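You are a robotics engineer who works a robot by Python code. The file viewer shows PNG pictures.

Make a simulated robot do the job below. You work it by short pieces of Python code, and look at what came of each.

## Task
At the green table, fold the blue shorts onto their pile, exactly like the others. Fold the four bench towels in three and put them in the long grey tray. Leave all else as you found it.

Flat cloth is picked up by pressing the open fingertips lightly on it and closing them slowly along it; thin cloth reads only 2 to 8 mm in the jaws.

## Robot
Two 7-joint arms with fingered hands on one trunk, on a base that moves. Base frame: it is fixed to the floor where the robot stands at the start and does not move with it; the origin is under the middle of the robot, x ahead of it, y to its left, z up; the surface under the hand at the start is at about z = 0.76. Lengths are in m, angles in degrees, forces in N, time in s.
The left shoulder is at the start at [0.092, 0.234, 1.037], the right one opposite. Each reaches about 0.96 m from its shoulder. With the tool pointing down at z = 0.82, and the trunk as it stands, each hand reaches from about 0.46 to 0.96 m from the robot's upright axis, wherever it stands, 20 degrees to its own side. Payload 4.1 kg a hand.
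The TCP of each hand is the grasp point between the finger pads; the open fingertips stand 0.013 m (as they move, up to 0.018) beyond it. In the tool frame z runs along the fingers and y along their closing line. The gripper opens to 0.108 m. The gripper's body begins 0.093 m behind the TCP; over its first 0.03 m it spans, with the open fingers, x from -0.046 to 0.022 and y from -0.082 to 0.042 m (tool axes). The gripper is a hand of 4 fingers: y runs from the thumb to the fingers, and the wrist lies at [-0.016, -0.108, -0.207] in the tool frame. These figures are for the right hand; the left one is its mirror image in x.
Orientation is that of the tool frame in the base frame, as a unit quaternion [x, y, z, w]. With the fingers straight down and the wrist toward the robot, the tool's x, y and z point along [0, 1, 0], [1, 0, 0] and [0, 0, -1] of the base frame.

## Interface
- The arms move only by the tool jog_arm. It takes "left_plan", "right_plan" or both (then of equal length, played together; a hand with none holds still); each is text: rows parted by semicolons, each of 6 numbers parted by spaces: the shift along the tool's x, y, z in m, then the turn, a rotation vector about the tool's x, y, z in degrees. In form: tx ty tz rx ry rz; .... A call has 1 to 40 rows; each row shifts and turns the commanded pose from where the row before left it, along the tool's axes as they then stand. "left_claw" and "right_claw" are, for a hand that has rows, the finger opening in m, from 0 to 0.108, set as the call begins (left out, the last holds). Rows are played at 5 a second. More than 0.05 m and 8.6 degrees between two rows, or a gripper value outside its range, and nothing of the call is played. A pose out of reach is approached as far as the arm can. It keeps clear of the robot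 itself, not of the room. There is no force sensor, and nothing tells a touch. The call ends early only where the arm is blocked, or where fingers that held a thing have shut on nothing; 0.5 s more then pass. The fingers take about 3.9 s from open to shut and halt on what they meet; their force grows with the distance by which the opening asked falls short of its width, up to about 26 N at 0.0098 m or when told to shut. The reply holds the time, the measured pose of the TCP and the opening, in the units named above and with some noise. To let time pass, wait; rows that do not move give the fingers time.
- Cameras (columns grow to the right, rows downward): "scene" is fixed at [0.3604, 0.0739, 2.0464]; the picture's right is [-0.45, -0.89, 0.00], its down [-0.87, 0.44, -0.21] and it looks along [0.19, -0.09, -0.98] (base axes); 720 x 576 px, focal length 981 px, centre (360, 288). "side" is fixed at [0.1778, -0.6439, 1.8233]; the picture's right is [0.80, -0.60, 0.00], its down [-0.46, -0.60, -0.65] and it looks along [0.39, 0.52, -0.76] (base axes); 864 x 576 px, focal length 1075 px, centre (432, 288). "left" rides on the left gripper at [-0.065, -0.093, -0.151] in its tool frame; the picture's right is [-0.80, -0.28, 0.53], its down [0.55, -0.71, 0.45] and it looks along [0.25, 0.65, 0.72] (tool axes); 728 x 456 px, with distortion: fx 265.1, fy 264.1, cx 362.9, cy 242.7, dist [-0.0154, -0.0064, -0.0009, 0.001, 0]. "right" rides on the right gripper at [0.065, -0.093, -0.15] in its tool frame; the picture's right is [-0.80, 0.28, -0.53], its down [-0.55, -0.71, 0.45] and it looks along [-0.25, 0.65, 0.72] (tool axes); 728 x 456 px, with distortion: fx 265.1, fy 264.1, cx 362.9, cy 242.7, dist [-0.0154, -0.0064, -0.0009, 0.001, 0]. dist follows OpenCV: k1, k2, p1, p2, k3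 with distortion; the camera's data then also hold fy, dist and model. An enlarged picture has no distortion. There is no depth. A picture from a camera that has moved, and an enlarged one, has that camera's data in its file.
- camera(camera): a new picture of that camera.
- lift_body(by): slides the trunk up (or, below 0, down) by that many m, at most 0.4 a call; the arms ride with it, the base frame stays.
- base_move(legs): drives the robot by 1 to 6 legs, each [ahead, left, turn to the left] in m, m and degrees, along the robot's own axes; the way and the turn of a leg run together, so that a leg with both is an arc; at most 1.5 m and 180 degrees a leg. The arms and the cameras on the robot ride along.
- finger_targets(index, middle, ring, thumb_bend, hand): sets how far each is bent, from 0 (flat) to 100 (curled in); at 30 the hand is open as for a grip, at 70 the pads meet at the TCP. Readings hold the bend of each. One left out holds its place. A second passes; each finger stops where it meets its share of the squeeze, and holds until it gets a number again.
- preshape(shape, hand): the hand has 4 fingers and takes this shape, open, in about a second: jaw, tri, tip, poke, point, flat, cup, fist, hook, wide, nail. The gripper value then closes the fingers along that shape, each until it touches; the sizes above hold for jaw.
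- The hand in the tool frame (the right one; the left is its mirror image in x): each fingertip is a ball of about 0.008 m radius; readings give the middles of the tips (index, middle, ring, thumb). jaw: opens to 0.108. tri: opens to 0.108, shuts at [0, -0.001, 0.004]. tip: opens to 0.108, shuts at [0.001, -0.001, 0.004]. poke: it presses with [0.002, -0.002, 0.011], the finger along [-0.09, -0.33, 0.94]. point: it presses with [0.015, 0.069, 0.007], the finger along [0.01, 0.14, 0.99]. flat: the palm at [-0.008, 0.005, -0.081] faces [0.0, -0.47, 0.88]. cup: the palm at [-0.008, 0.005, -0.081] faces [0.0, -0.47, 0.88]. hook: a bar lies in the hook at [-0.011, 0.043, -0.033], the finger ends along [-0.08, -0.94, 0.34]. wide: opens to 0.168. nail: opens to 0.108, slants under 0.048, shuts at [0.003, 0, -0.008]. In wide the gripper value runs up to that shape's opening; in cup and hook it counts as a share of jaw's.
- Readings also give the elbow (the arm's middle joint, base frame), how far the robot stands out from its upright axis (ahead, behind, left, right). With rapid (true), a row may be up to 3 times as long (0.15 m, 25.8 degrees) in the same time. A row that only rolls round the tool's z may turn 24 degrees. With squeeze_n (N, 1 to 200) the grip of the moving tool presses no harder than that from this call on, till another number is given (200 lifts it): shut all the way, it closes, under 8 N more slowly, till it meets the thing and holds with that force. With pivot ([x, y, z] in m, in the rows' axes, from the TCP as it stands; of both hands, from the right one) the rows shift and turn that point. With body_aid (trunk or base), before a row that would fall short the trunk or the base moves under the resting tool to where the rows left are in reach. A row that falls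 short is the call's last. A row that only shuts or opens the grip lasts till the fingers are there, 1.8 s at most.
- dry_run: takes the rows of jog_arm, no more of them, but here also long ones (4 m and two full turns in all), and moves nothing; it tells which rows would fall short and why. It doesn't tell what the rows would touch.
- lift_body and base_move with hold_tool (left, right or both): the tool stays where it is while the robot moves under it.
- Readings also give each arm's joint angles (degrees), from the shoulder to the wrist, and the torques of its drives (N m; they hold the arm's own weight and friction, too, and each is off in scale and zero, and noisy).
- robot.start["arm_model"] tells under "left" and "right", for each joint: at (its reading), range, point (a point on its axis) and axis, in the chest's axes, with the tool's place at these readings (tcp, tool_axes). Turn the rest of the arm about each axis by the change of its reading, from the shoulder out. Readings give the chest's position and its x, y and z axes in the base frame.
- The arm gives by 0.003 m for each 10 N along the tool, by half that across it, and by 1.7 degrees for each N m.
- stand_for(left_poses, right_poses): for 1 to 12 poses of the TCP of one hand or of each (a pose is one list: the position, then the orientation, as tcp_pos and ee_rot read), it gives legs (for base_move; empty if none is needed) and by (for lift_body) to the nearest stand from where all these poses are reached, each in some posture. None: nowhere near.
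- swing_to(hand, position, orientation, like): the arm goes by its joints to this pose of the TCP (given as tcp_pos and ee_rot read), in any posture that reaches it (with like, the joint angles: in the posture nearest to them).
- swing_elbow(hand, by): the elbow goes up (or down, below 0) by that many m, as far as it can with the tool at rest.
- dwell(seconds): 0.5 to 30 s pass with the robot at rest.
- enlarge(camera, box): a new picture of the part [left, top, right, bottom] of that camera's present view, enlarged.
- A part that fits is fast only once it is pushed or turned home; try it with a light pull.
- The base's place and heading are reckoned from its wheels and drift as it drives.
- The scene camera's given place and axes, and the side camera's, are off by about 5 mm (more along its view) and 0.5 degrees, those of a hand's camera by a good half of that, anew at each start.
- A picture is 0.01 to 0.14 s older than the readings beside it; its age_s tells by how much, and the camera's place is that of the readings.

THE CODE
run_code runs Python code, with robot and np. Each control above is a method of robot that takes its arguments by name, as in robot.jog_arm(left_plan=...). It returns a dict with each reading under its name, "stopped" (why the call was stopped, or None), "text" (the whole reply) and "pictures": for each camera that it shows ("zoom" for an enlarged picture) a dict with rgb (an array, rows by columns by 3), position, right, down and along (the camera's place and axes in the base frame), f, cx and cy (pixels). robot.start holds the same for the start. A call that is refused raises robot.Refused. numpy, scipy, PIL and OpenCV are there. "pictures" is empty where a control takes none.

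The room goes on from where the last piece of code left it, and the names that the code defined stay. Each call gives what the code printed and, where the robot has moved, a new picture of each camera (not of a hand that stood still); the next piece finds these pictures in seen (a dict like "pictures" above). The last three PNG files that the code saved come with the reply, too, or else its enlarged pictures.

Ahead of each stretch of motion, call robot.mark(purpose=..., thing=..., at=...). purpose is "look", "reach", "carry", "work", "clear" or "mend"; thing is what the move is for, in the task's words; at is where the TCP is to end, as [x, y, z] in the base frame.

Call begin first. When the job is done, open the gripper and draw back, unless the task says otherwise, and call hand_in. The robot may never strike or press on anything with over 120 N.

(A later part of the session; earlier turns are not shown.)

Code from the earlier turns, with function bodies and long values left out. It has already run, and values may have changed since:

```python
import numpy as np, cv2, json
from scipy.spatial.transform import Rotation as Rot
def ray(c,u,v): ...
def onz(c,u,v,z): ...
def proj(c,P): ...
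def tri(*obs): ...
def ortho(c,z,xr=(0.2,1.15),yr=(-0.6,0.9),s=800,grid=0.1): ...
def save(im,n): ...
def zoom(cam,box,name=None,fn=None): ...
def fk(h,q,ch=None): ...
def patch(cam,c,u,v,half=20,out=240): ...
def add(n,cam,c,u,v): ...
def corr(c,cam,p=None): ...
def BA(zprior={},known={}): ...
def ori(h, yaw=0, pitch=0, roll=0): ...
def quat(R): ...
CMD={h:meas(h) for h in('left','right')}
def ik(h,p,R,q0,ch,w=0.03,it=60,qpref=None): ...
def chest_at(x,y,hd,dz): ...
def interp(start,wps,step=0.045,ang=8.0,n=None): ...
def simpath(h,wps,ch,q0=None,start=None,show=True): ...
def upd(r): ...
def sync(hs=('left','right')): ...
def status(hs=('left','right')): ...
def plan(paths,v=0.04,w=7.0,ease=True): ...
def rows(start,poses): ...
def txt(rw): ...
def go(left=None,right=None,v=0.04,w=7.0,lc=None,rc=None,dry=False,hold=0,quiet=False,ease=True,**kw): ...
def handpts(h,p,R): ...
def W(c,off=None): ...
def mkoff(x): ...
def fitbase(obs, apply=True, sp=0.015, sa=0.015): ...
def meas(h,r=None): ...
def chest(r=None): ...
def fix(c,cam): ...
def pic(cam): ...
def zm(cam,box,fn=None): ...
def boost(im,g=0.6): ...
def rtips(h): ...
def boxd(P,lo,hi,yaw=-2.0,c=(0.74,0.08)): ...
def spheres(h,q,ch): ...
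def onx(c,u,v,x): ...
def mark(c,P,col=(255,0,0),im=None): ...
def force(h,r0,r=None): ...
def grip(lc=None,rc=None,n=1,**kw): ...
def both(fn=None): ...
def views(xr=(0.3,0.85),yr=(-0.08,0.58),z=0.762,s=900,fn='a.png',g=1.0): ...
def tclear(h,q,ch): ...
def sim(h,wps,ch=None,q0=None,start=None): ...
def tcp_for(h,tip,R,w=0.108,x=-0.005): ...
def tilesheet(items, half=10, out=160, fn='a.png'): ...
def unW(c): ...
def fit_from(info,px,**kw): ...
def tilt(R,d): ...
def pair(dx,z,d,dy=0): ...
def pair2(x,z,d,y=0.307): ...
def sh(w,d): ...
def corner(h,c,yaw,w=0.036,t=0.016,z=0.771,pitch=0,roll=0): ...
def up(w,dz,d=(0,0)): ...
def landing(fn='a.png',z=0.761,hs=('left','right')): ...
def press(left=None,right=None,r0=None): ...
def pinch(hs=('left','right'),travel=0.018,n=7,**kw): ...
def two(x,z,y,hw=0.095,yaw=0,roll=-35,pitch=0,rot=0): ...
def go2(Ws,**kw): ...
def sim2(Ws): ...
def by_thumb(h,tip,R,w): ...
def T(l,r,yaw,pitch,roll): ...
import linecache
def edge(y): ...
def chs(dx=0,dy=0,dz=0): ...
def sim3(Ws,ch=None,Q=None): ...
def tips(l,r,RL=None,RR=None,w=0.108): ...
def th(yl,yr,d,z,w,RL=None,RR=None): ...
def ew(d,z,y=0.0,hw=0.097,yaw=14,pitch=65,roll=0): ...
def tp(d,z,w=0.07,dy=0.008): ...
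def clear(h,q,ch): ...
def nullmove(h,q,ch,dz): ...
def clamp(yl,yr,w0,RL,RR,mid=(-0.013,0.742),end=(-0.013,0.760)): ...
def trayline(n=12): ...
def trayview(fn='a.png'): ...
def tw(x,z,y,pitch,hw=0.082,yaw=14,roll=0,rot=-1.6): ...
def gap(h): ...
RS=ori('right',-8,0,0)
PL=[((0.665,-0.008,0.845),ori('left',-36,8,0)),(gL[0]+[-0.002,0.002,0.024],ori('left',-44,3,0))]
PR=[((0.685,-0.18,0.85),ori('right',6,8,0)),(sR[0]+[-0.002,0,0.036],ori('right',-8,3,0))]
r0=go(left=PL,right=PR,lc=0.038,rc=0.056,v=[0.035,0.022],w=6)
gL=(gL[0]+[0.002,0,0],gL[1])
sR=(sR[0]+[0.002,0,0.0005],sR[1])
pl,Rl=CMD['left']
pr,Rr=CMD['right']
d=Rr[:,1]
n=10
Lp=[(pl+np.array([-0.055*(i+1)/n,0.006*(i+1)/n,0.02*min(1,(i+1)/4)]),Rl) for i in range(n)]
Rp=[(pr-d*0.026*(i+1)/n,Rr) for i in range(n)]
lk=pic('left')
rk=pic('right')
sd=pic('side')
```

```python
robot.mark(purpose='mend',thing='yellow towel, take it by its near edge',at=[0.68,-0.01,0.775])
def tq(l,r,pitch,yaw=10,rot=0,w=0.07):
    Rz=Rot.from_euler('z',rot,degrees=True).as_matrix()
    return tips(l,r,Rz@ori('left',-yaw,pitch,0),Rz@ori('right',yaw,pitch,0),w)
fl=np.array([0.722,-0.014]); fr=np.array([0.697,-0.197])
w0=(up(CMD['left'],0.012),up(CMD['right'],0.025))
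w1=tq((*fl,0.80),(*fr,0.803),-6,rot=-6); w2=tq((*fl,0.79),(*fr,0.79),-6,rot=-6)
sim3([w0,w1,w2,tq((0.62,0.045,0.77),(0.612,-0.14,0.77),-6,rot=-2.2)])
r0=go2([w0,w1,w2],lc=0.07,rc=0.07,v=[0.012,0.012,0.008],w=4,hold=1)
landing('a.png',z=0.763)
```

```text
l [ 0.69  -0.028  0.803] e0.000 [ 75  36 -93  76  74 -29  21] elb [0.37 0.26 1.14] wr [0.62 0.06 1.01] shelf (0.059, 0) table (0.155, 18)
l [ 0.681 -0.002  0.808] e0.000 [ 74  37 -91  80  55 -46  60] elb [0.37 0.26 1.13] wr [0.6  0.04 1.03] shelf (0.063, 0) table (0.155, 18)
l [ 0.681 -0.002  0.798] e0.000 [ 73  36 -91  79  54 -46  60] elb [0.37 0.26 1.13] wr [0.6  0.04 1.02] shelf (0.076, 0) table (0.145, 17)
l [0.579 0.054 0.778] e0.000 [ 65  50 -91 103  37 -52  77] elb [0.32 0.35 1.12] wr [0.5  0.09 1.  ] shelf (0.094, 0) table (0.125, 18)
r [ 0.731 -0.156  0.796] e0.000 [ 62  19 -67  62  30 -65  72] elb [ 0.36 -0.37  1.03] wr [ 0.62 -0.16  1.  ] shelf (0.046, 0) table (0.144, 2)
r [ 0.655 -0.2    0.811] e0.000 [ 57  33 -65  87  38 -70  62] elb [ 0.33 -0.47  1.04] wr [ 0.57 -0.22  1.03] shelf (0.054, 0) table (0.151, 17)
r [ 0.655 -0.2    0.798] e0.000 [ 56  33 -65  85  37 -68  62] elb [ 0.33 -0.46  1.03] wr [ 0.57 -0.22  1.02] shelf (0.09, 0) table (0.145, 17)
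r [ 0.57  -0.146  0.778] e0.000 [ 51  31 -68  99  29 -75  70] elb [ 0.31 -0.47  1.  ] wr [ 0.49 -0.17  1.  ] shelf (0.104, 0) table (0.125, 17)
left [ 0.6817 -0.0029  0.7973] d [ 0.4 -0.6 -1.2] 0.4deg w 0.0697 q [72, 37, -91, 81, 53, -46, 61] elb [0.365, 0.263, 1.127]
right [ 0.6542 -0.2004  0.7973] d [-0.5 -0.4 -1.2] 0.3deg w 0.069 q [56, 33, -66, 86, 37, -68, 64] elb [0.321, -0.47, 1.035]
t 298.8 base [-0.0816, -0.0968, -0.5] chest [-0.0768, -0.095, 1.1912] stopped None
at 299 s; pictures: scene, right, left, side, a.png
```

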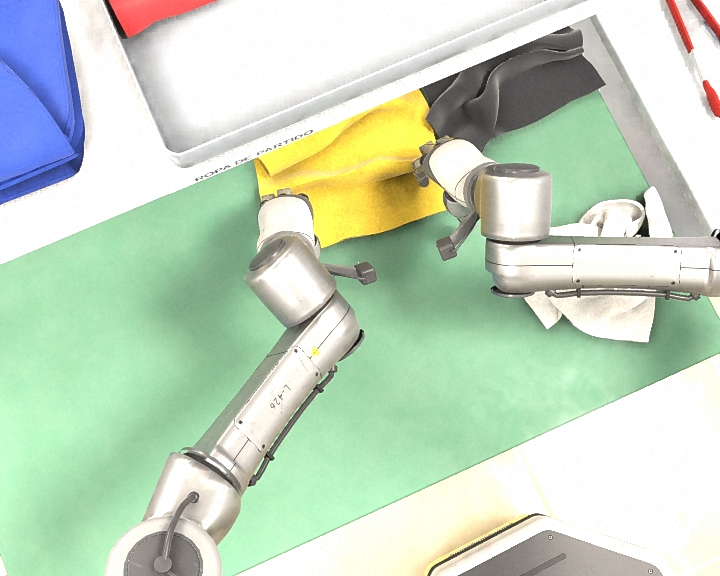

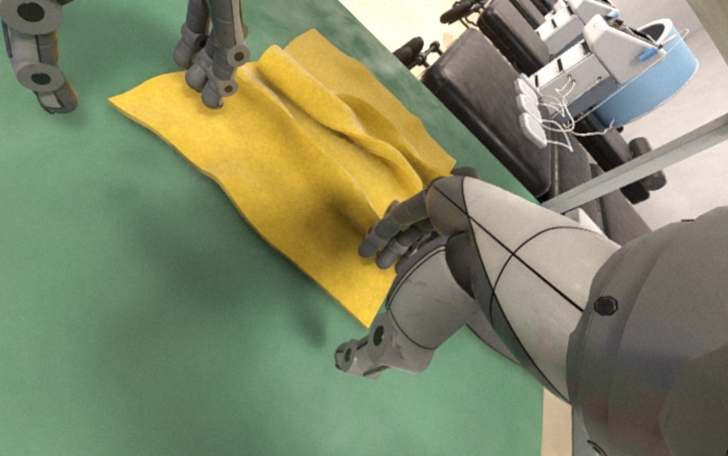

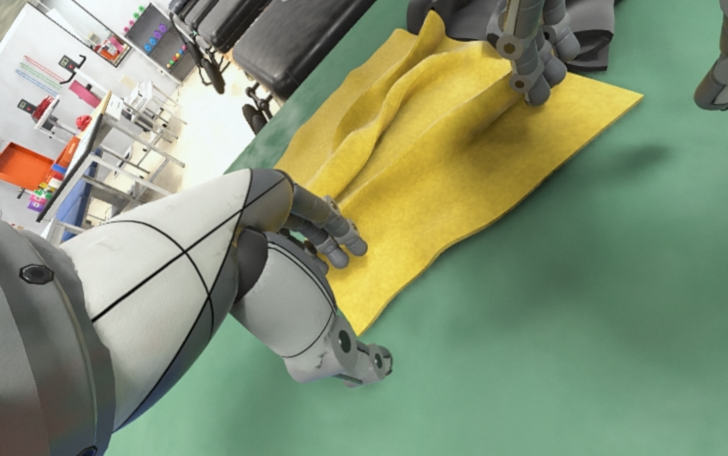

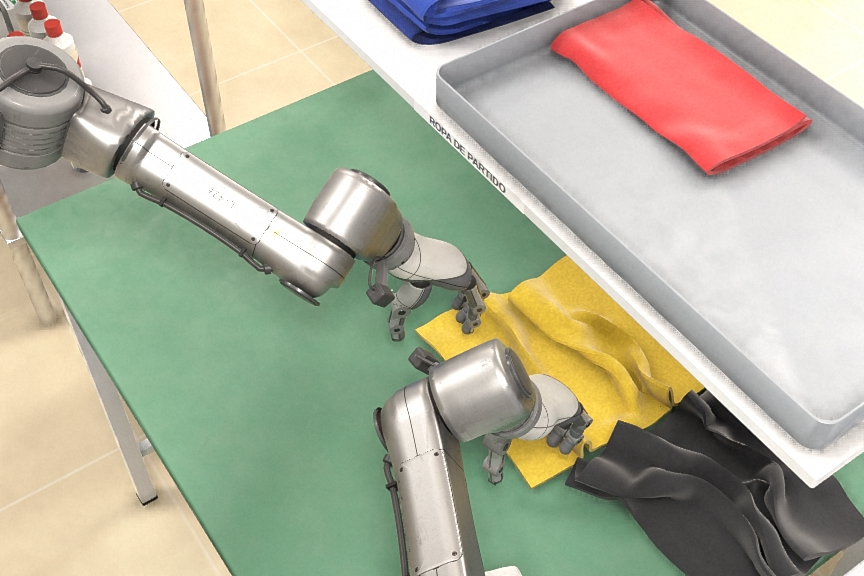

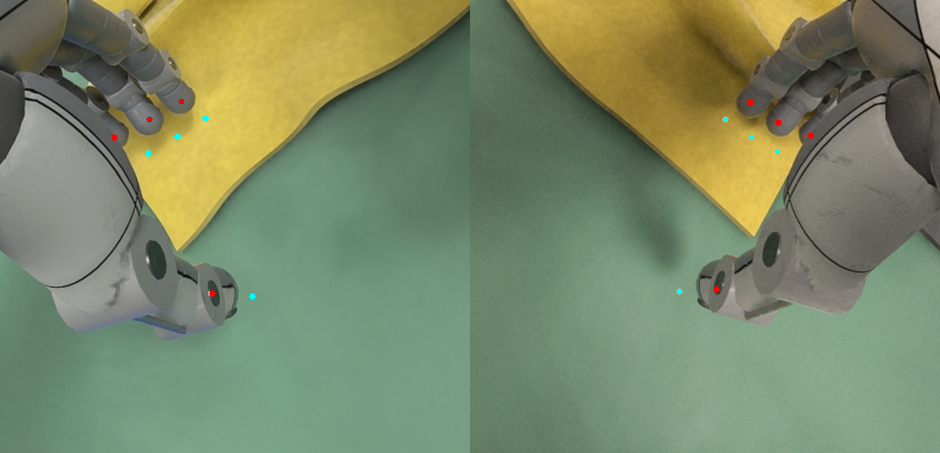

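```python
robot.mark(purpose='work',thing='yellow towel, draw it to the table edge',at=[0.32,0.06,0.76])
w=tq((*fl,0.768),(*fr,0.768),-6,rot=-6); press(w[0],w[1],r0)
go2([tq((0.67,0.025,0.768),(0.652,-0.16,0.768),-6,rot=-4.5),tq((0.585,0.06,0.768),(0.576,-0.127,0.768),-6,rot=-2.2)],v=0.025)
print(force('left',r0).round(1),force('right',r0).round(1))
```

```text
left d [ 0.6 -1.1  2.2] tips z [0.77   0.7706 0.774  0.7799] [0.3 0.8 6.7]
right d [-0.4 -0.7  2.7] tips z [0.7714 0.771  0.775  0.7805] [ 1.3 -1.3  5.2]
left [0.5453 0.0684 0.7786] d [ 1.7 -0.6  2.1] 1.1deg w 0.0697 q [62, 54, -91, 110, 32, -54, 80] elb [0.297, 0.3789, 1.114]
right [ 0.5345 -0.1333  0.7796] d [ 0.5 -0.5  3.1] 0.8deg w 0.0712 q [50, 32, -71, 105, 26, -79, 75] elb [0.295, -0.47, 0.992]
t 302.1 base [-0.0816, -0.0968, -0.5] chest [-0.0791, -0.0946, 1.1906] stopped None
[ 9.5 -3.1  5.1] [ 5.2 -1.3  6.6]
at 302 s; pictures: scene, right, left, side
```

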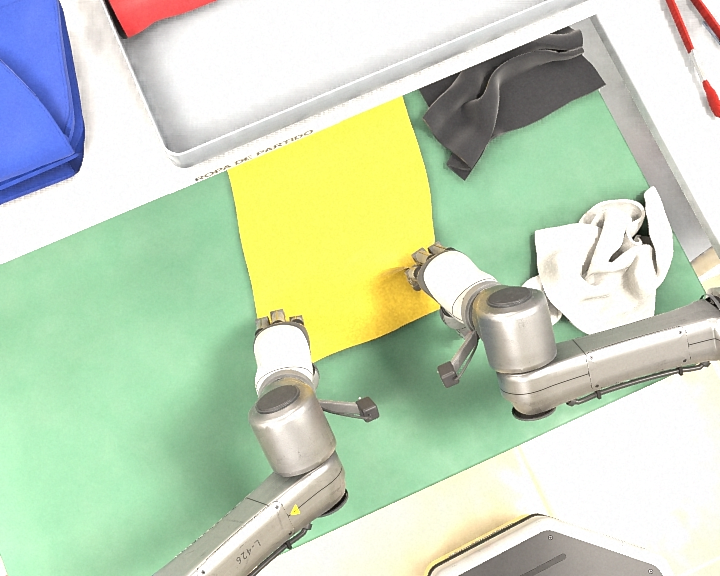

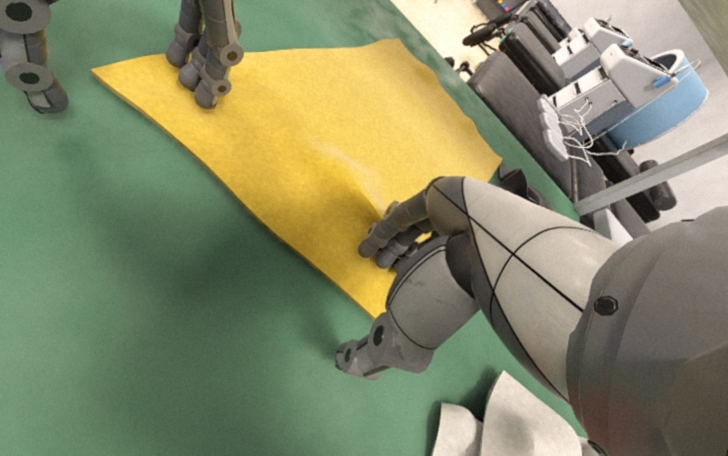

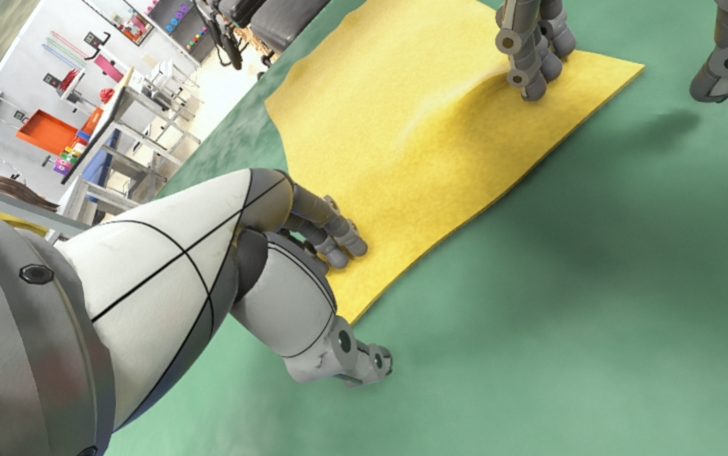

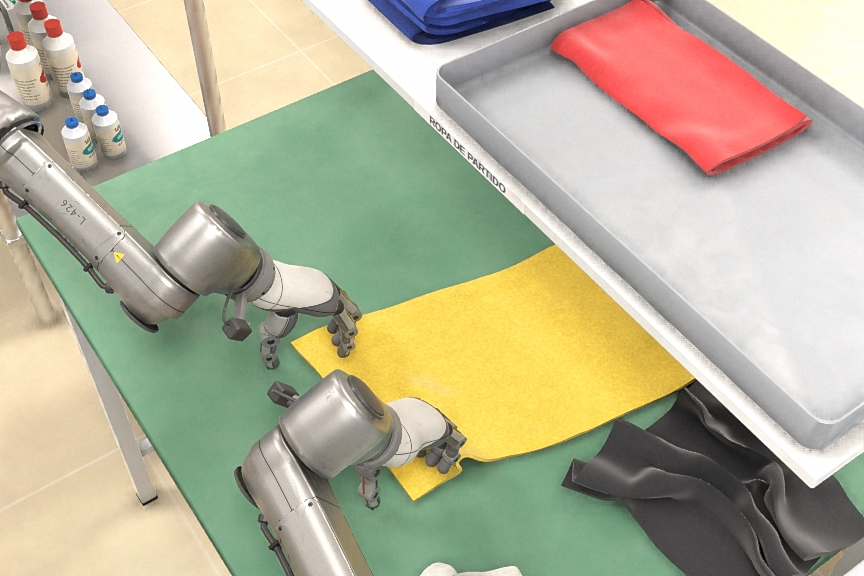

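```python
r=upd(robot.base_move(legs=[[-0.185,0.012,0]])); 
for h in('left','right'):
    p,R=meas(h); old=CMD[h]; print(h,p.round(4),rtips(h)[:,2].round(4))
z_old={h:CMD[h][0][2] for h in('left','right')}
sync(); status()
sc,sd=views((0.25,0.85),(-0.35,0.2),0.762,1300,'a.png')
lk=pic('left');rk=pic('right')
print('wh',tri((sd,438,563),(sc,519,290)))
```

```text
left [0.3491 0.0822 0.7786] [0.771  0.7709 0.7742 0.7796]
right [ 0.3385 -0.1192  0.7791] [0.7711 0.7718 0.7752 0.7804]
left [0.3491 0.0822 0.7786] d [0. 0. 0.] 0.0deg w 0.069 q [62, 54, -91, 110, 32, -54, 80] elb [0.1, 0.394, 1.115]
right [ 0.3385 -0.1192  0.7791] d [0. 0. 0.] 0.0deg w 0.069 q [50, 32, -71, 105, 26, -79, 75] elb [0.1, -0.454, 0.992]
t 309.7 base [-0.2797, -0.0827, -0.4] chest [-0.2745, -0.08, 1.1905] stopped None
wh (array([ 0.5112, -0.2384,  0.76  ]), [0.0005, 0.0005])
at 310 s; pictures: scene, right, left, side, a.png
```

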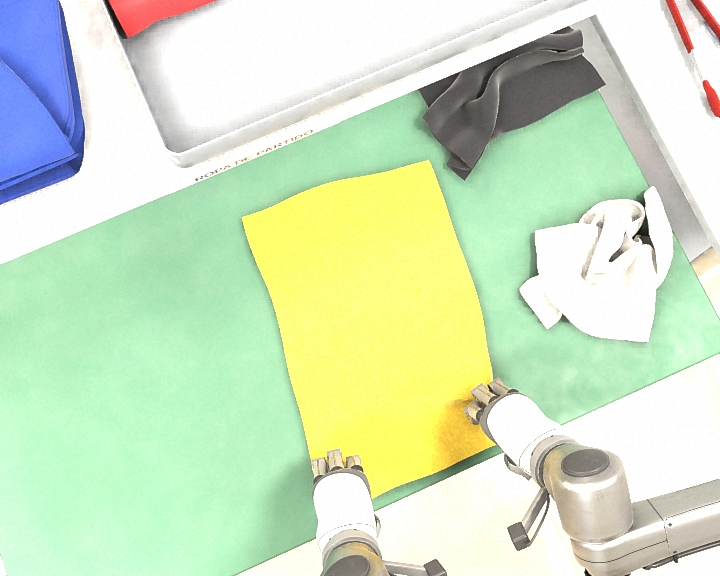

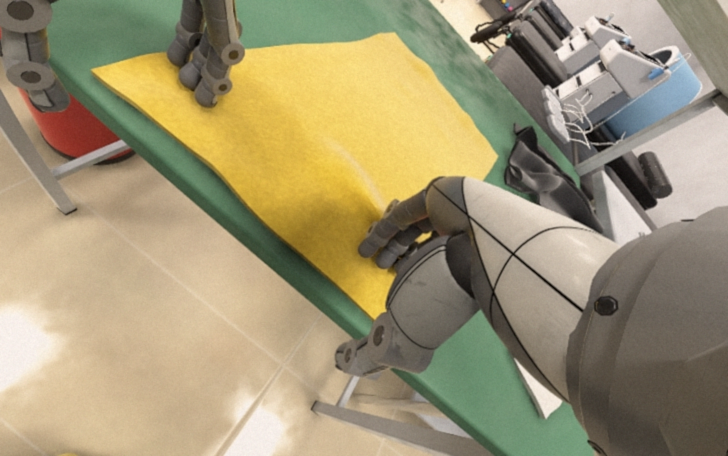

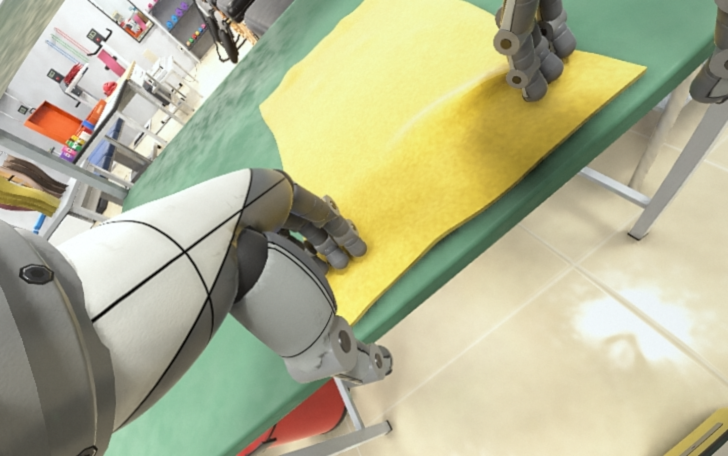

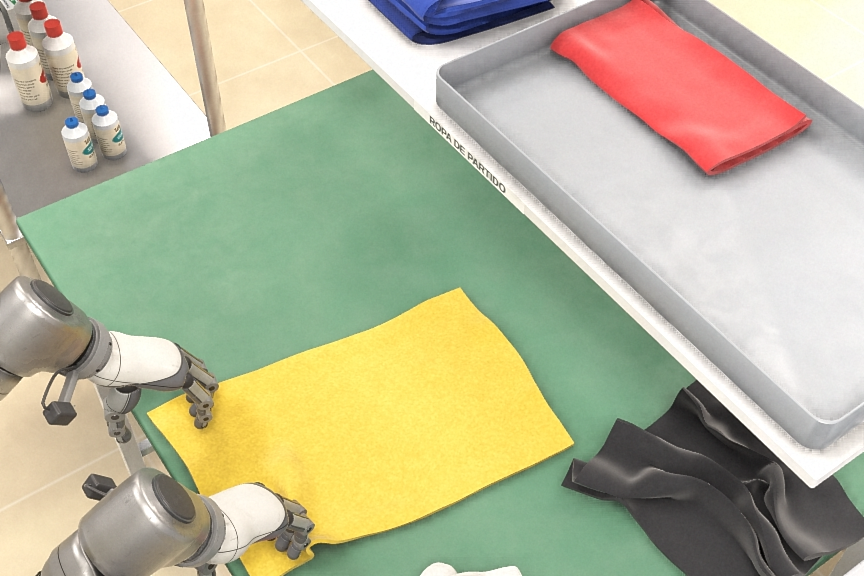

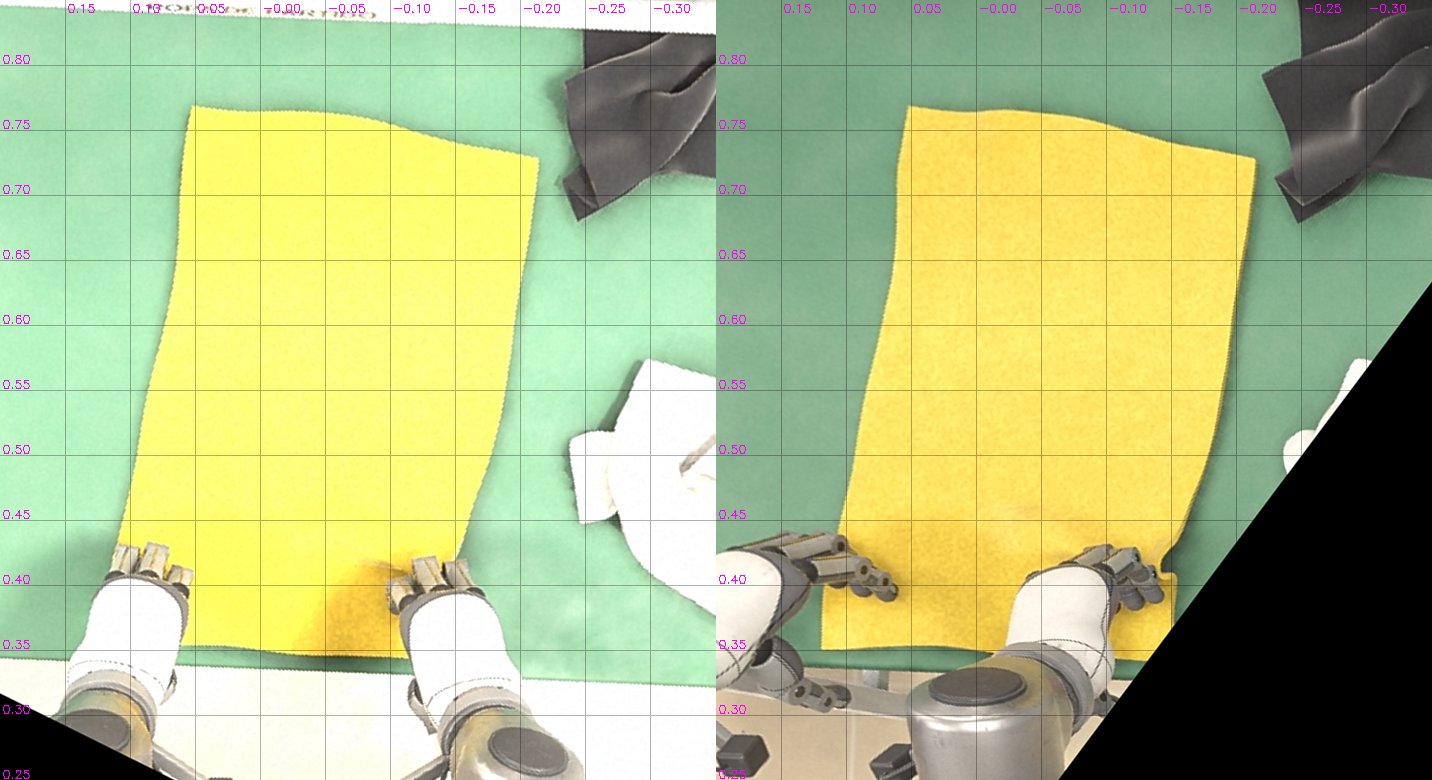

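```python
def quickfit(items,**kw):
    obs=[(unW(c),u,v,P) for c,u,v,P in items]; fitbase(obs,**kw); status()
A_=tri((sd,460,288),(sc,242,217)); B_=tri((sd,575,444),(sc,429,160)); C_=onz(sd,147,413,0.762); print(A_,B_,C_)
quickfit([(rk,91,69,C_),(rk,394,32,A_[0]),(lk,259,106,A_[0]),(rk,498,159,B_[0])])
print(rtips('left').round(3),rtips('right').round(3))
```

```text
(array([0.769 , 0.0519, 0.7612]), [0.0003, 0.0003]) (array([ 0.7293, -0.2147,  0.7591]), [0.0001, 0.0001]) [0.35124106 0.11901972 0.762     ]
offset mm,deg [ 3.1 -4.4] 0.29 res mm [ 0.9 -0.6  0.6  4.8  2.7  3.1 -3.7 -2.6]
left [0.3513 0.081  0.7786] d [0. 0. 0.] 0.0deg w 0.069 q [62, 54, -91, 110, 32, -54, 80] elb [0.1, 0.394, 1.115]
right [ 0.3417 -0.1205  0.7791] d [0. 0. 0.] 0.0deg w 0.069 q [50, 32, -71, 105, 26, -79, 75] elb [0.1, -0.454, 0.992]
t 309.7 base [-0.2797, -0.0827, -0.4] chest [-0.2745, -0.08, 1.1905] stopped None
[[0.39  0.065 0.771]
 [0.394 0.082 0.771]
 [0.399 0.099 0.774]
 [0.311 0.095 0.78 ]] [[ 0.382 -0.105  0.771]
 [ 0.383 -0.124  0.772]
 [ 0.388 -0.141  0.775]
 [ 0.299 -0.133  0.78 ]]
at 310 s; pictures: none, as the robot has not moved
```

```python
yl,yr=0.085,-0.115; yc=-0.015
Rz=Rot.from_euler('z',-2.2,degrees=True).as_matrix()
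QL=Rz@ori('left',-14,60,0); QR=Rz@ori('right',14,60,0)
zt=0.7685
Ws=[tq((0.372,0.074,zt),(0.363,-0.114,zt),18,yaw=11,rot=-2.2),tq((0.348,0.074,zt),(0.3395,-0.113,zt),42,yaw=12,rot=-2.2)]
def e2(d,z,pitch,yaw=10,hw=0.098,y=None,roll=0,rot=-2.2):
    y=yc if y is None else y
    return two(edge(y)+d,z,y,hw=hw,yaw=yaw,roll=roll,pitch=pitch,rot=rot)
Wh=[e2(-0.012,0.79,54,13),e2(0.0,0.88,34,10),e2(-0.02,1.0,15,6),e2(-0.055,1.125,2,4),e2(-0.04,1.095,2,4)]
Wd=[e2(0.05,1.083,5,4),e2(0.14,1.015,12,5),e2(0.22,0.94,22,6),e2(0.285,0.88,28,8)]
Wf=[e2(0.25,0.87,30,8),e2(0.20,0.83,32,8),e2(0.165,0.795,32,8)]
Q=sim3(Ws+[th(yl,yr,-0.013,0.76,0.0,QL,QR)]+Wh+Wd+Wf)
```

```text
l [0.331 0.084 0.759] e0.000 [ 42  55 -84 110 -13 -51  96] elb [0.02 0.42 1.03] wr [0.17 0.14 0.92] shelf (0.374, 14) table (0.119, 18)
l [0.314 0.082 0.743] e0.000 [ 24  50 -74  97 -62 -47 121] elb [-0.05  0.41  0.96] wr [0.11 0.15 0.82] shelf (0.407, 14) table (0.112, 18)
l [0.327 0.083 0.768] e0.000 [ 24  48 -72  88 -88 -54 143] elb [-0.05  0.4   0.95] wr [0.11 0.16 0.78] shelf (0.411, 12) table (0.117, 18)
l [0.327 0.083 0.79 ] e0.000 [ 24  51 -70  96 -77 -49 131] elb [-0.05  0.42  0.96] wr [0.11 0.16 0.82] shelf (0.398, 12) table (0.138, 18)
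l [0.339 0.083 0.88 ] e0.000 [ 36  58 -72 121 -24 -56  95] elb [-0.01  0.44  1.03] wr [0.14 0.14 0.99] shelf (0.348, 12) table (0.16, 3)
l [0.319 0.083 1.   ] e0.000 [ 59  66 -69 138  24 -75  84] elb [0.05 0.44 1.15] wr [0.16 0.12 1.17] shelf (0.342, 12) table (0.239, 3)
l [0.284 0.083 1.125] e0.000 [ 80  70 -59 138  66 -85  80] elb [0.06 0.43 1.27] wr [0.17 0.11 1.33] shelf (0.349, 12) table (0.377, 18)
l [0.299 0.083 1.095] e0.000 [ 77  69 -62 137  61 -83  80] elb [0.07 0.43 1.25] wr [0.19 0.11 1.3 ] shelf (0.367, 12) table (0.448, 18)
l [0.389 0.083 1.083] e0.000 [ 77  63 -66 122  55 -76  73] elb [0.1  0.41 1.23] wr [0.27 0.11 1.28] shelf (0.276, 12) table (0.437, 2)
l [0.479 0.083 1.015] e0.000 [ 70  55 -69 106  39 -63  70] elb [0.12 0.38 1.17] wr [0.33 0.12 1.19] shelf (0.185, 12) table (0.33, 2)
l [0.559 0.083 0.94 ] e0.000 [ 62  46 -70  87  20 -46  72] elb [0.13 0.35 1.1 ] wr [0.39 0.12 1.09] shelf (0.127, 12) table (0.21, 2)
l [0.624 0.083 0.88 ] e0.000 [ 58  35 -67  63   8 -27  73] elb [0.14 0.29 1.05] wr [0.44 0.13 1.01] shelf (0.098, 14) table (0.126, 2)
l [0.589 0.083 0.87 ] e0.000 [ 52  37 -64  71  -1 -31  77] elb [0.11 0.31 1.02] wr [0.4  0.13 1.  ] shelf (0.115, 14) table (0.106, 2)
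l [0.539 0.083 0.83 ] e0.000 [ 43  37 -59  78 -14 -33  81] elb [0.07 0.33 0.98] wr [0.34 0.13 0.95] shelf (0.149, 14) table (0.063, 2)
l [0.504 0.083 0.795] e0.000 [ 37  37 -57  81 -20 -33  84] elb [0.04 0.33 0.95] wr [0.31 0.13 0.91] shelf (0.214, 14) table (0.051, 2)
r [ 0.321 -0.12   0.759] e0.000 [ 38  33 -77 107 -12 -72  87] elb [ 0.05 -0.48  0.94] wr [ 0.16 -0.16  0.92] shelf (0.367, 14) table (0.119, 18)
r [ 0.305 -0.119  0.743] e0.000 [ 29  31 -81  95 -52 -66 107] elb [ 0.   -0.48  0.9 ] wr [ 0.09 -0.17  0.82] shelf (0.4, 14) table (0.113, 18)
r [ 0.32  -0.113  0.768] e0.000 [ 30  30 -82  85 -73 -68 123] elb [ 0.01 -0.47  0.9 ] wr [ 0.09 -0.18  0.78] shelf (0.403, 12) table (0.119, 18)
r [ 0.32  -0.113  0.79 ] e0.000 [ 30  31 -80  94 -64 -67 113] elb [ 0.01 -0.48  0.9 ] wr [ 0.1  -0.17  0.82] shelf (0.39, 12) table (0.138, 18)
r [ 0.332 -0.113  0.88 ] e0.000 [ 38  32 -71 116 -25 -78  83] elb [ 0.05 -0.48  0.94] wr [ 0.13 -0.16  0.99] shelf (0.339, 12) table (0.161, 3)
r [ 0.312 -0.113  1.   ] e0.000 [  52   28  -56  129   12 -108   73] elb [ 0.13 -0.43  1.  ] wr [ 0.15 -0.14  1.17] shelf (0.333, 12) table (0.234, 4)
r [ 0.277 -0.113  1.125] e0.000 [  79   39  -52  132   59 -113   93] elb [ 0.19 -0.45  1.19] wr [ 0.16 -0.13  1.33] shelf (0.34, 12) table (0.247, 4)
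r [ 0.292 -0.113  1.095] e0.000 [  74   36  -52  130   52 -113   89] elb [ 0.18 -0.44  1.15] wr [ 0.18 -0.13  1.3 ] shelf (0.357, 12) table (0.346, 4)
r [ 0.382 -0.113  1.083] e0.000 [  64   24  -41  113   31 -112   65] elb [ 0.17 -0.39  1.07] wr [ 0.26 -0.13  1.28] shelf (0.267, 12) table (0.271, 4)
r [ 0.472 -0.113  1.015] e0.000 [ 53  11 -32  95   7 -94  45] elb [ 0.14 -0.33  0.99] wr [ 0.32 -0.14  1.19] shelf (0.176, 12) table (0.224, 4)
r [ 0.552 -0.113  0.94 ] e0.000 [ 50  11 -36  78  -2 -66  49] elb [ 0.13 -0.33  0.97] wr [ 0.38 -0.14  1.09] shelf (0.12, 12) table (0.219, 4)
r [ 0.617 -0.113  0.88 ] e0.000 [ 53   8 -38  55  -9 -42  56] elb [ 0.13 -0.31  0.98] wr [ 0.43 -0.15  1.01] shelf (0.091, 14) table (0.137, 2)
r [ 0.582 -0.113  0.87 ] e0.000 [ 46   9 -38  64 -15 -45  57] elb [ 0.11 -0.33  0.94] wr [ 0.39 -0.15  1.  ] shelf (0.107, 14) table (0.117, 2)
r [ 0.532 -0.113  0.83 ] e0.000 [ 37   9 -39  72 -24 -45  62] elb [ 0.06 -0.34  0.9 ] wr [ 0.33 -0.15  0.95] shelf (0.141, 14) table (0.072, 2)
r [ 0.497 -0.113  0.795] e0.000 [ 31   9 -40  74 -30 -44  64] elb [ 0.03 -0.35  0.88] wr [ 0.3  -0.15  0.91] shelf (0.206, 14) table (0.058, 2)
at 310 s; pictures: none, as the robot has not moved
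```

```python
go2(Ws,v=0.02,w=5)
print(rtips('left').round(4),rtips('right').round(4))
lk=pic('left');rk=pic('right')
a=zm('right',[60,50,420,330]); b=zm('left',[310,50,670,330]); save(boost(np.hstack([a['rgb'],b['rgb']]),0.8),'a.png')
```

```text
left [0.3153 0.083  0.7441] d [0.9 0.5 1.4] 0.2deg w 0.0692 q [24, 50, -74, 98, -62, -47, 121] elb [-0.049, 0.422, 0.957]
right [ 0.3058 -0.1183  0.7446] d [0.4 0.6 1.9] 0.4deg w 0.0703 q [29, 31, -81, 96, -52, -66, 107] elb [-0.011, -0.478, 0.898]
t 312.4 base [-0.2797, -0.0826, -0.4] chest [-0.2754, -0.08, 1.1905] stopped None
[[0.3473 0.0657 0.7699]
 [0.3516 0.0841 0.7702]
 [0.3535 0.1024 0.7728]
 [0.2882 0.0952 0.7139]] [[ 0.3386 -0.1034  0.7695]
 [ 0.3397 -0.1225  0.7697]
 [ 0.3415 -0.1398  0.7729]
 [ 0.2771 -0.1291  0.7131]]
at 312 s; pictures: scene, right, left, side, a.png
```

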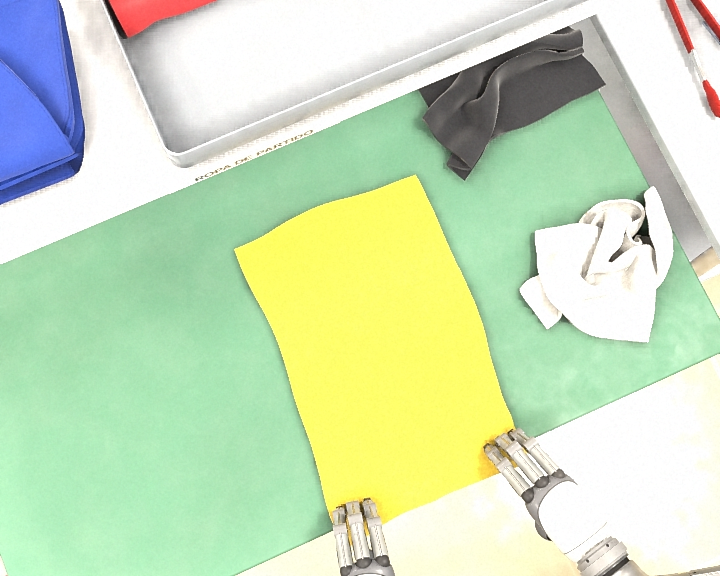

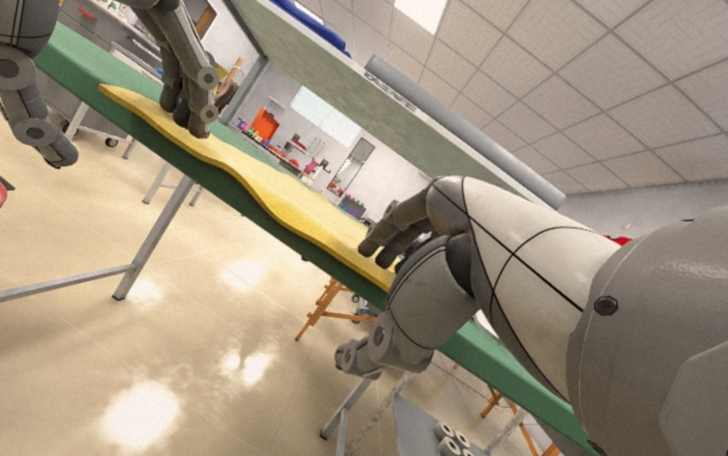

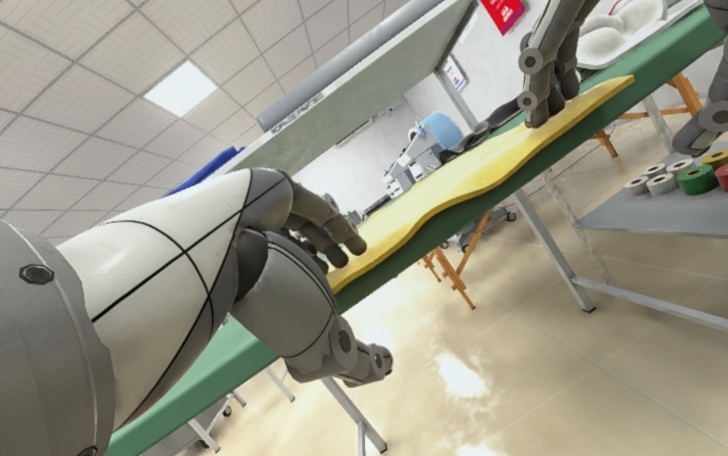

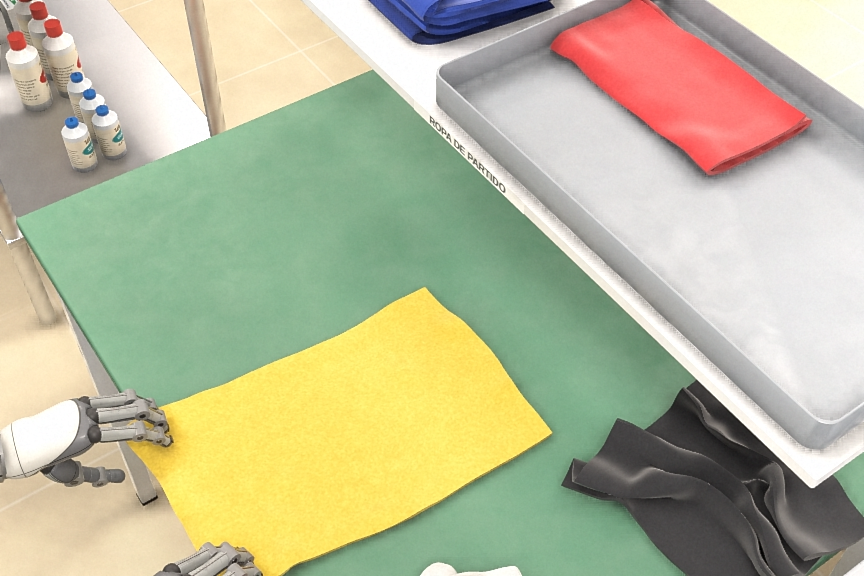

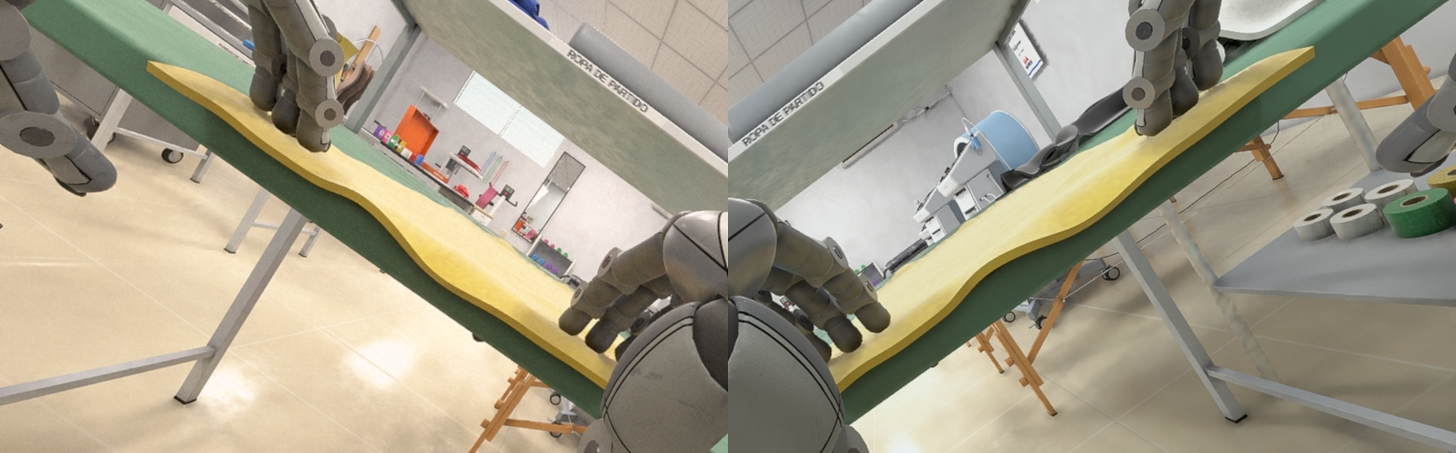

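```python
sc=pic('scene'); sd=pic('side')
print('L',tri((rk,98,84),(sd,128,432)),'mid',onz(sc,395,518,0.76).round(3),onz(sc,470,484,0.76).round(3),'R',onx(lk,634,75,0.305).round(3))
robot.mark(purpose='reach',thing='yellow towel, near corners',at=[0.327,0.083,0.768])
QL=Rz@ori('left',-14,57,0); QR=Rz@ori('right',14,57,0)
go2([(up(CMD['left'],0.007),up(CMD['right'],0.007)),th(yl,yr,-0.015,0.72,0.07,QL,QR)],v=[0.008,0.014],w=5,quiet=True)
clamp(yl,yr,0.07,QL,QR,mid=(-0.013,0.741),end=(-0.012,0.758))
both('a.png'); status()
```

```text
L (array([0.3186, 0.1168, 0.7576]), [0.0056, 0.0056]) mid [0.32  0.045 0.76 ] [ 0.315 -0.06   0.76 ] R [ 0.305 -0.148  0.76 ]
left w 0.0 [67.0, 70.0, 71.0, 70.0] d [1.1 0.9 2.7] [[-0.011, 0.006, 0.005], [0.009, 0.005, 0.005], [0.026, 0.002, 0.001], [-0.001, -0.01, 0.004]] None 318.0
right w 0.0 [68.0, 69.0, 71.0, 70.0] d [0.8 0.4 2.5] [[0.008, 0.003, 0.006], [-0.009, 0.006, 0.006], [-0.027, 0.001, 0.001], [0.0, -0.012, 0.005]] None 318.0
left [0.3295 0.0835 0.769 ] d [1.1 0.9 2.7] 0.5deg w 0.0 q [24, 49, -71, 90, -85, -52, 140] elb [-0.048, 0.414, 0.95]
right [ 0.3218 -0.1123  0.7688] d [0.8 0.4 2.5] 0.2deg w 0.0 q [30, 30, -82, 88, -69, -67, 120] elb [-0.005, -0.471, 0.9]
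t 318.0 base [-0.2797, -0.0826, -0.4] chest [-0.2761, -0.0799, 1.1914] stopped None
at 318 s; pictures: scene, right, left, side, a.png
```

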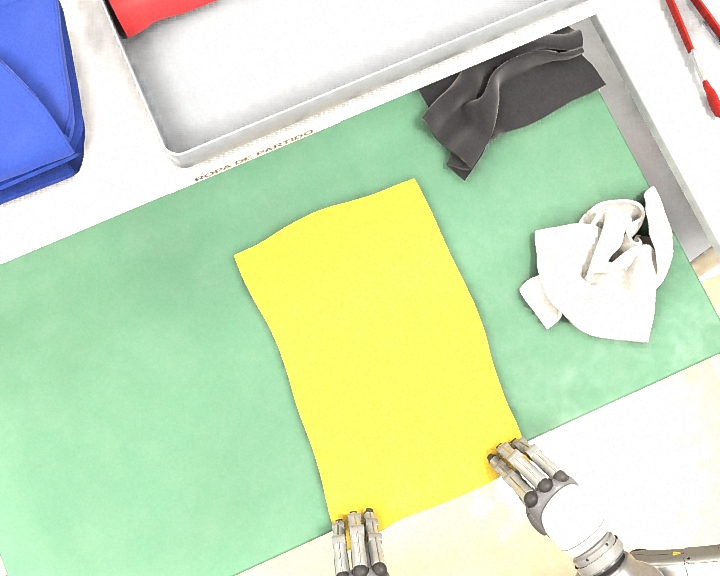

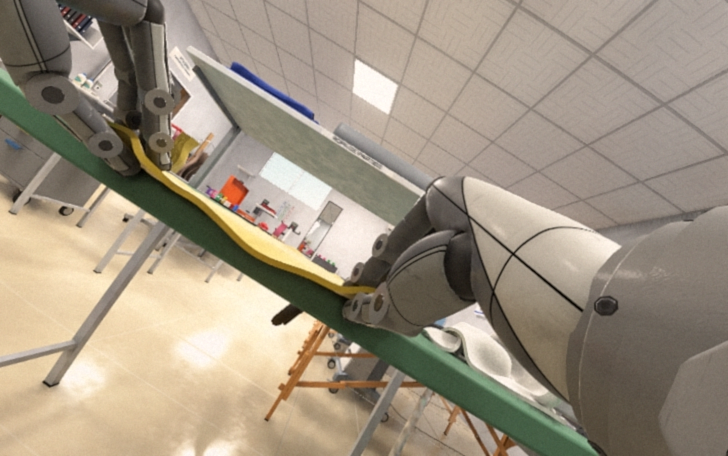

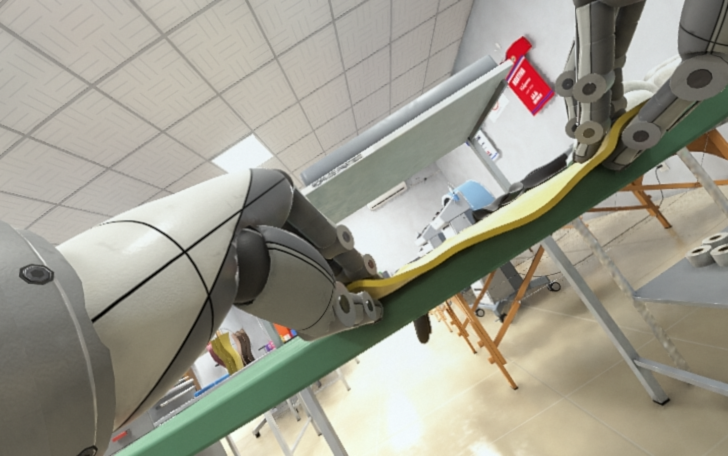

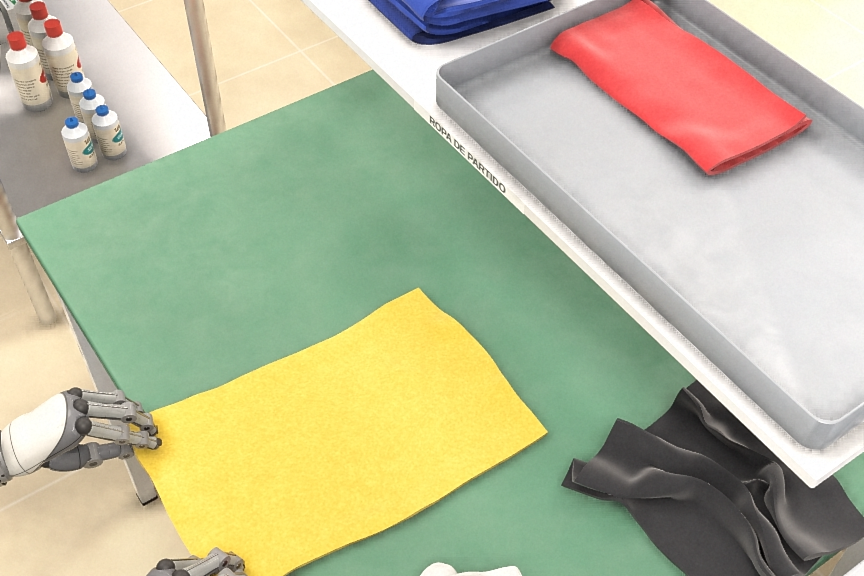

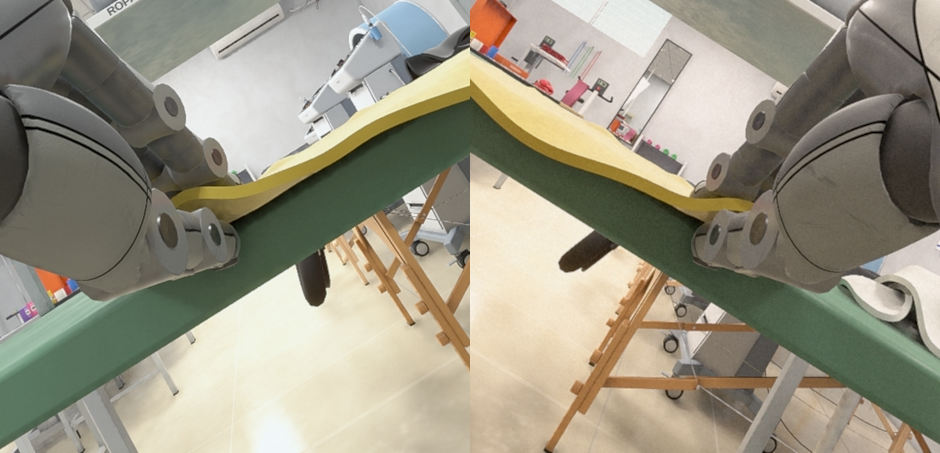

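```python
yc=-0.04
Wh=[e2(-0.012,0.792,53,14,y=-0.015),e2(0.0,0.88,35,14,y=-0.022),e2(-0.015,1.0,17,15,y=-0.034),e2(-0.045,1.14,5,15),e2(-0.035,1.115,5,15)]
Wd=[e2(0.05,1.085,7,14),e2(0.14,1.017,13,12),e2(0.22,0.945,22,10),e2(0.29,0.885,28,8)]
Wf=[e2(0.25,0.87,30,8),e2(0.20,0.83,32,8),e2(0.165,0.795,32,8)]
Q=sim3(Wh+Wd+Wf); go2(Wh+Wd+Wf,dry=True)
```

```text
l [0.327 0.083 0.792] e0.000 [ 24  51 -70  96 -76 -48 131] elb [-0.05  0.42  0.96] wr [0.11 0.16 0.83] shelf (0.397, 12) table (0.14, 18)
l [0.339 0.076 0.88 ] e0.000 [ 37  60 -73 119 -27 -51  97] elb [-0.    0.45  1.04] wr [0.14 0.15 0.99] shelf (0.346, 12) table (0.16, 3)
l [0.323 0.064 1.   ] e0.000 [ 64  68 -77 136  22 -63  83] elb [0.05 0.45 1.18] wr [0.17 0.13 1.17] shelf (0.334, 12) table (0.235, 3)
l [0.293 0.058 1.14 ] e0.000 [ 89  73 -70 137  66 -71  73] elb [0.05 0.43 1.31] wr [0.18 0.11 1.34] shelf (0.337, 12) table (0.373, 3)
l [0.303 0.058 1.115] e0.000 [ 86  72 -72 136  62 -69  74] elb [0.06 0.43 1.29] wr [0.19 0.11 1.31] shelf (0.357, 12) table (0.47, 18)
l [0.388 0.058 1.085] e0.000 [ 83  65 -75 122  56 -63  69] elb [0.09 0.41 1.26] wr [0.27 0.11 1.28] shelf (0.27, 12) table (0.434, 2)
l [0.478 0.058 1.017] e0.000 [ 76  56 -77 106  41 -54  69] elb [0.12 0.38 1.2 ] wr [0.33 0.11 1.19] shelf (0.18, 12) table (0.328, 2)
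l [0.558 0.058 0.945] e0.000 [ 66  46 -76  87  22 -42  74] elb [0.14 0.34 1.12] wr [0.39 0.11 1.1 ] shelf (0.122, 12) table (0.214, 2)
l [0.628 0.058 0.885] e0.000 [ 61  33 -72  61   7 -28  78] elb [0.15 0.27 1.06] wr [0.44 0.11 1.02] shelf (0.09, 14) table (0.129, 2)
l [0.588 0.058 0.87 ] e0.000 [ 55  36 -68  71  -3 -32  82] elb [0.12 0.3  1.03] wr [0.4  0.11 1.  ] shelf (0.104, 14) table (0.105, 2)
l [0.538 0.058 0.83 ] e0.000 [ 46  37 -64  77 -15 -35  87] elb [0.08 0.32 0.99] wr [0.34 0.11 0.95] shelf (0.148, 14) table (0.062, 2)
l [0.503 0.058 0.795] e0.000 [ 40  36 -63  80 -22 -36  89] elb [0.06 0.33 0.96] wr [0.31 0.11 0.91] shelf (0.213, 14) table (0.05, 2)
r [ 0.32  -0.113  0.792] e0.000 [ 31  32 -80  95 -62 -66 112] elb [ 0.01 -0.49  0.91] wr [ 0.1  -0.18  0.83] shelf (0.389, 12) table (0.14, 18)
r [ 0.331 -0.12   0.88 ] e0.000 [ 39  37 -74 117 -25 -73  86] elb [ 0.06 -0.5   0.96] wr [ 0.13 -0.18  0.99] shelf (0.338, 12) table (0.161, 3)
r [ 0.316 -0.132  1.   ] e0.000 [ 54  40 -60 132  17 -93  75] elb [ 0.12 -0.5   1.05] wr [ 0.16 -0.18  1.17] shelf (0.325, 12) table (0.236, 3)
r [ 0.286 -0.138  1.14 ] e0.000 [  74   44  -46  134   57 -106   78] elb [ 0.17 -0.49  1.18] wr [ 0.17 -0.18  1.34] shelf (0.329, 12) table (0.287, 4)
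r [ 0.296 -0.138  1.115] e0.000 [  71   42  -47  133   52 -105   76] elb [ 0.16 -0.49  1.15] wr [ 0.18 -0.18  1.31] shelf (0.349, 12) table (0.354, 4)
r [ 0.381 -0.138  1.085] e0.000 [ 66  38 -47 118  42 -97  65] elb [ 0.16 -0.47  1.11] wr [ 0.25 -0.18  1.28] shelf (0.261, 12) table (0.316, 4)
r [ 0.471 -0.138  1.017] e0.000 [ 61  34 -52 103  28 -80  61] elb [ 0.16 -0.45  1.07] wr [ 0.32 -0.18  1.19] shelf (0.171, 12) table (0.283, 4)
r [ 0.551 -0.138  0.945] e0.000 [ 57  28 -56  84  12 -61  63] elb [ 0.15 -0.42  1.03] wr [ 0.38 -0.18  1.1 ] shelf (0.114, 12) table (0.219, 2)
r [ 0.621 -0.138  0.885] e0.000 [ 58  19 -57  58  -1 -41  70] elb [ 0.15 -0.36  1.02] wr [ 0.43 -0.17  1.02] shelf (0.083, 14) table (0.132, 2)
r [ 0.581 -0.138  0.87 ] e0.000 [ 51  21 -56  68  -8 -46  74] elb [ 0.13 -0.39  0.99] wr [ 0.39 -0.17  1.  ] shelf (0.096, 14) table (0.107, 2)
r [ 0.531 -0.138  0.83 ] e0.000 [ 43  22 -57  75 -19 -48  79] elb [ 0.09 -0.41  0.95] wr [ 0.33 -0.17  0.95] shelf (0.14, 14) table (0.064, 2)
r [ 0.496 -0.138  0.795] e0.000 [ 38  22 -57  78 -25 -48  82] elb [ 0.07 -0.42  0.92] wr [ 0.3  -0.17  0.91] shelf (0.205, 14) table (0.052, 2)
28 rows every row is in reach
left fingertips at the last pose, as now bent (base frame): [[0.506, 0.044, 0.793], [0.509, 0.064, 0.792], [0.508, 0.083, 0.795], [0.494, 0.057, 0.785]]
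right fingertips at the last pose, as now bent (base frame): [[0.493, -0.13, 0.793], [0.497, -0.149, 0.792], [0.492, -0.167, 0.794], [0.481, -0.139, 0.785]]
at 319 s; pictures: scene, side
```

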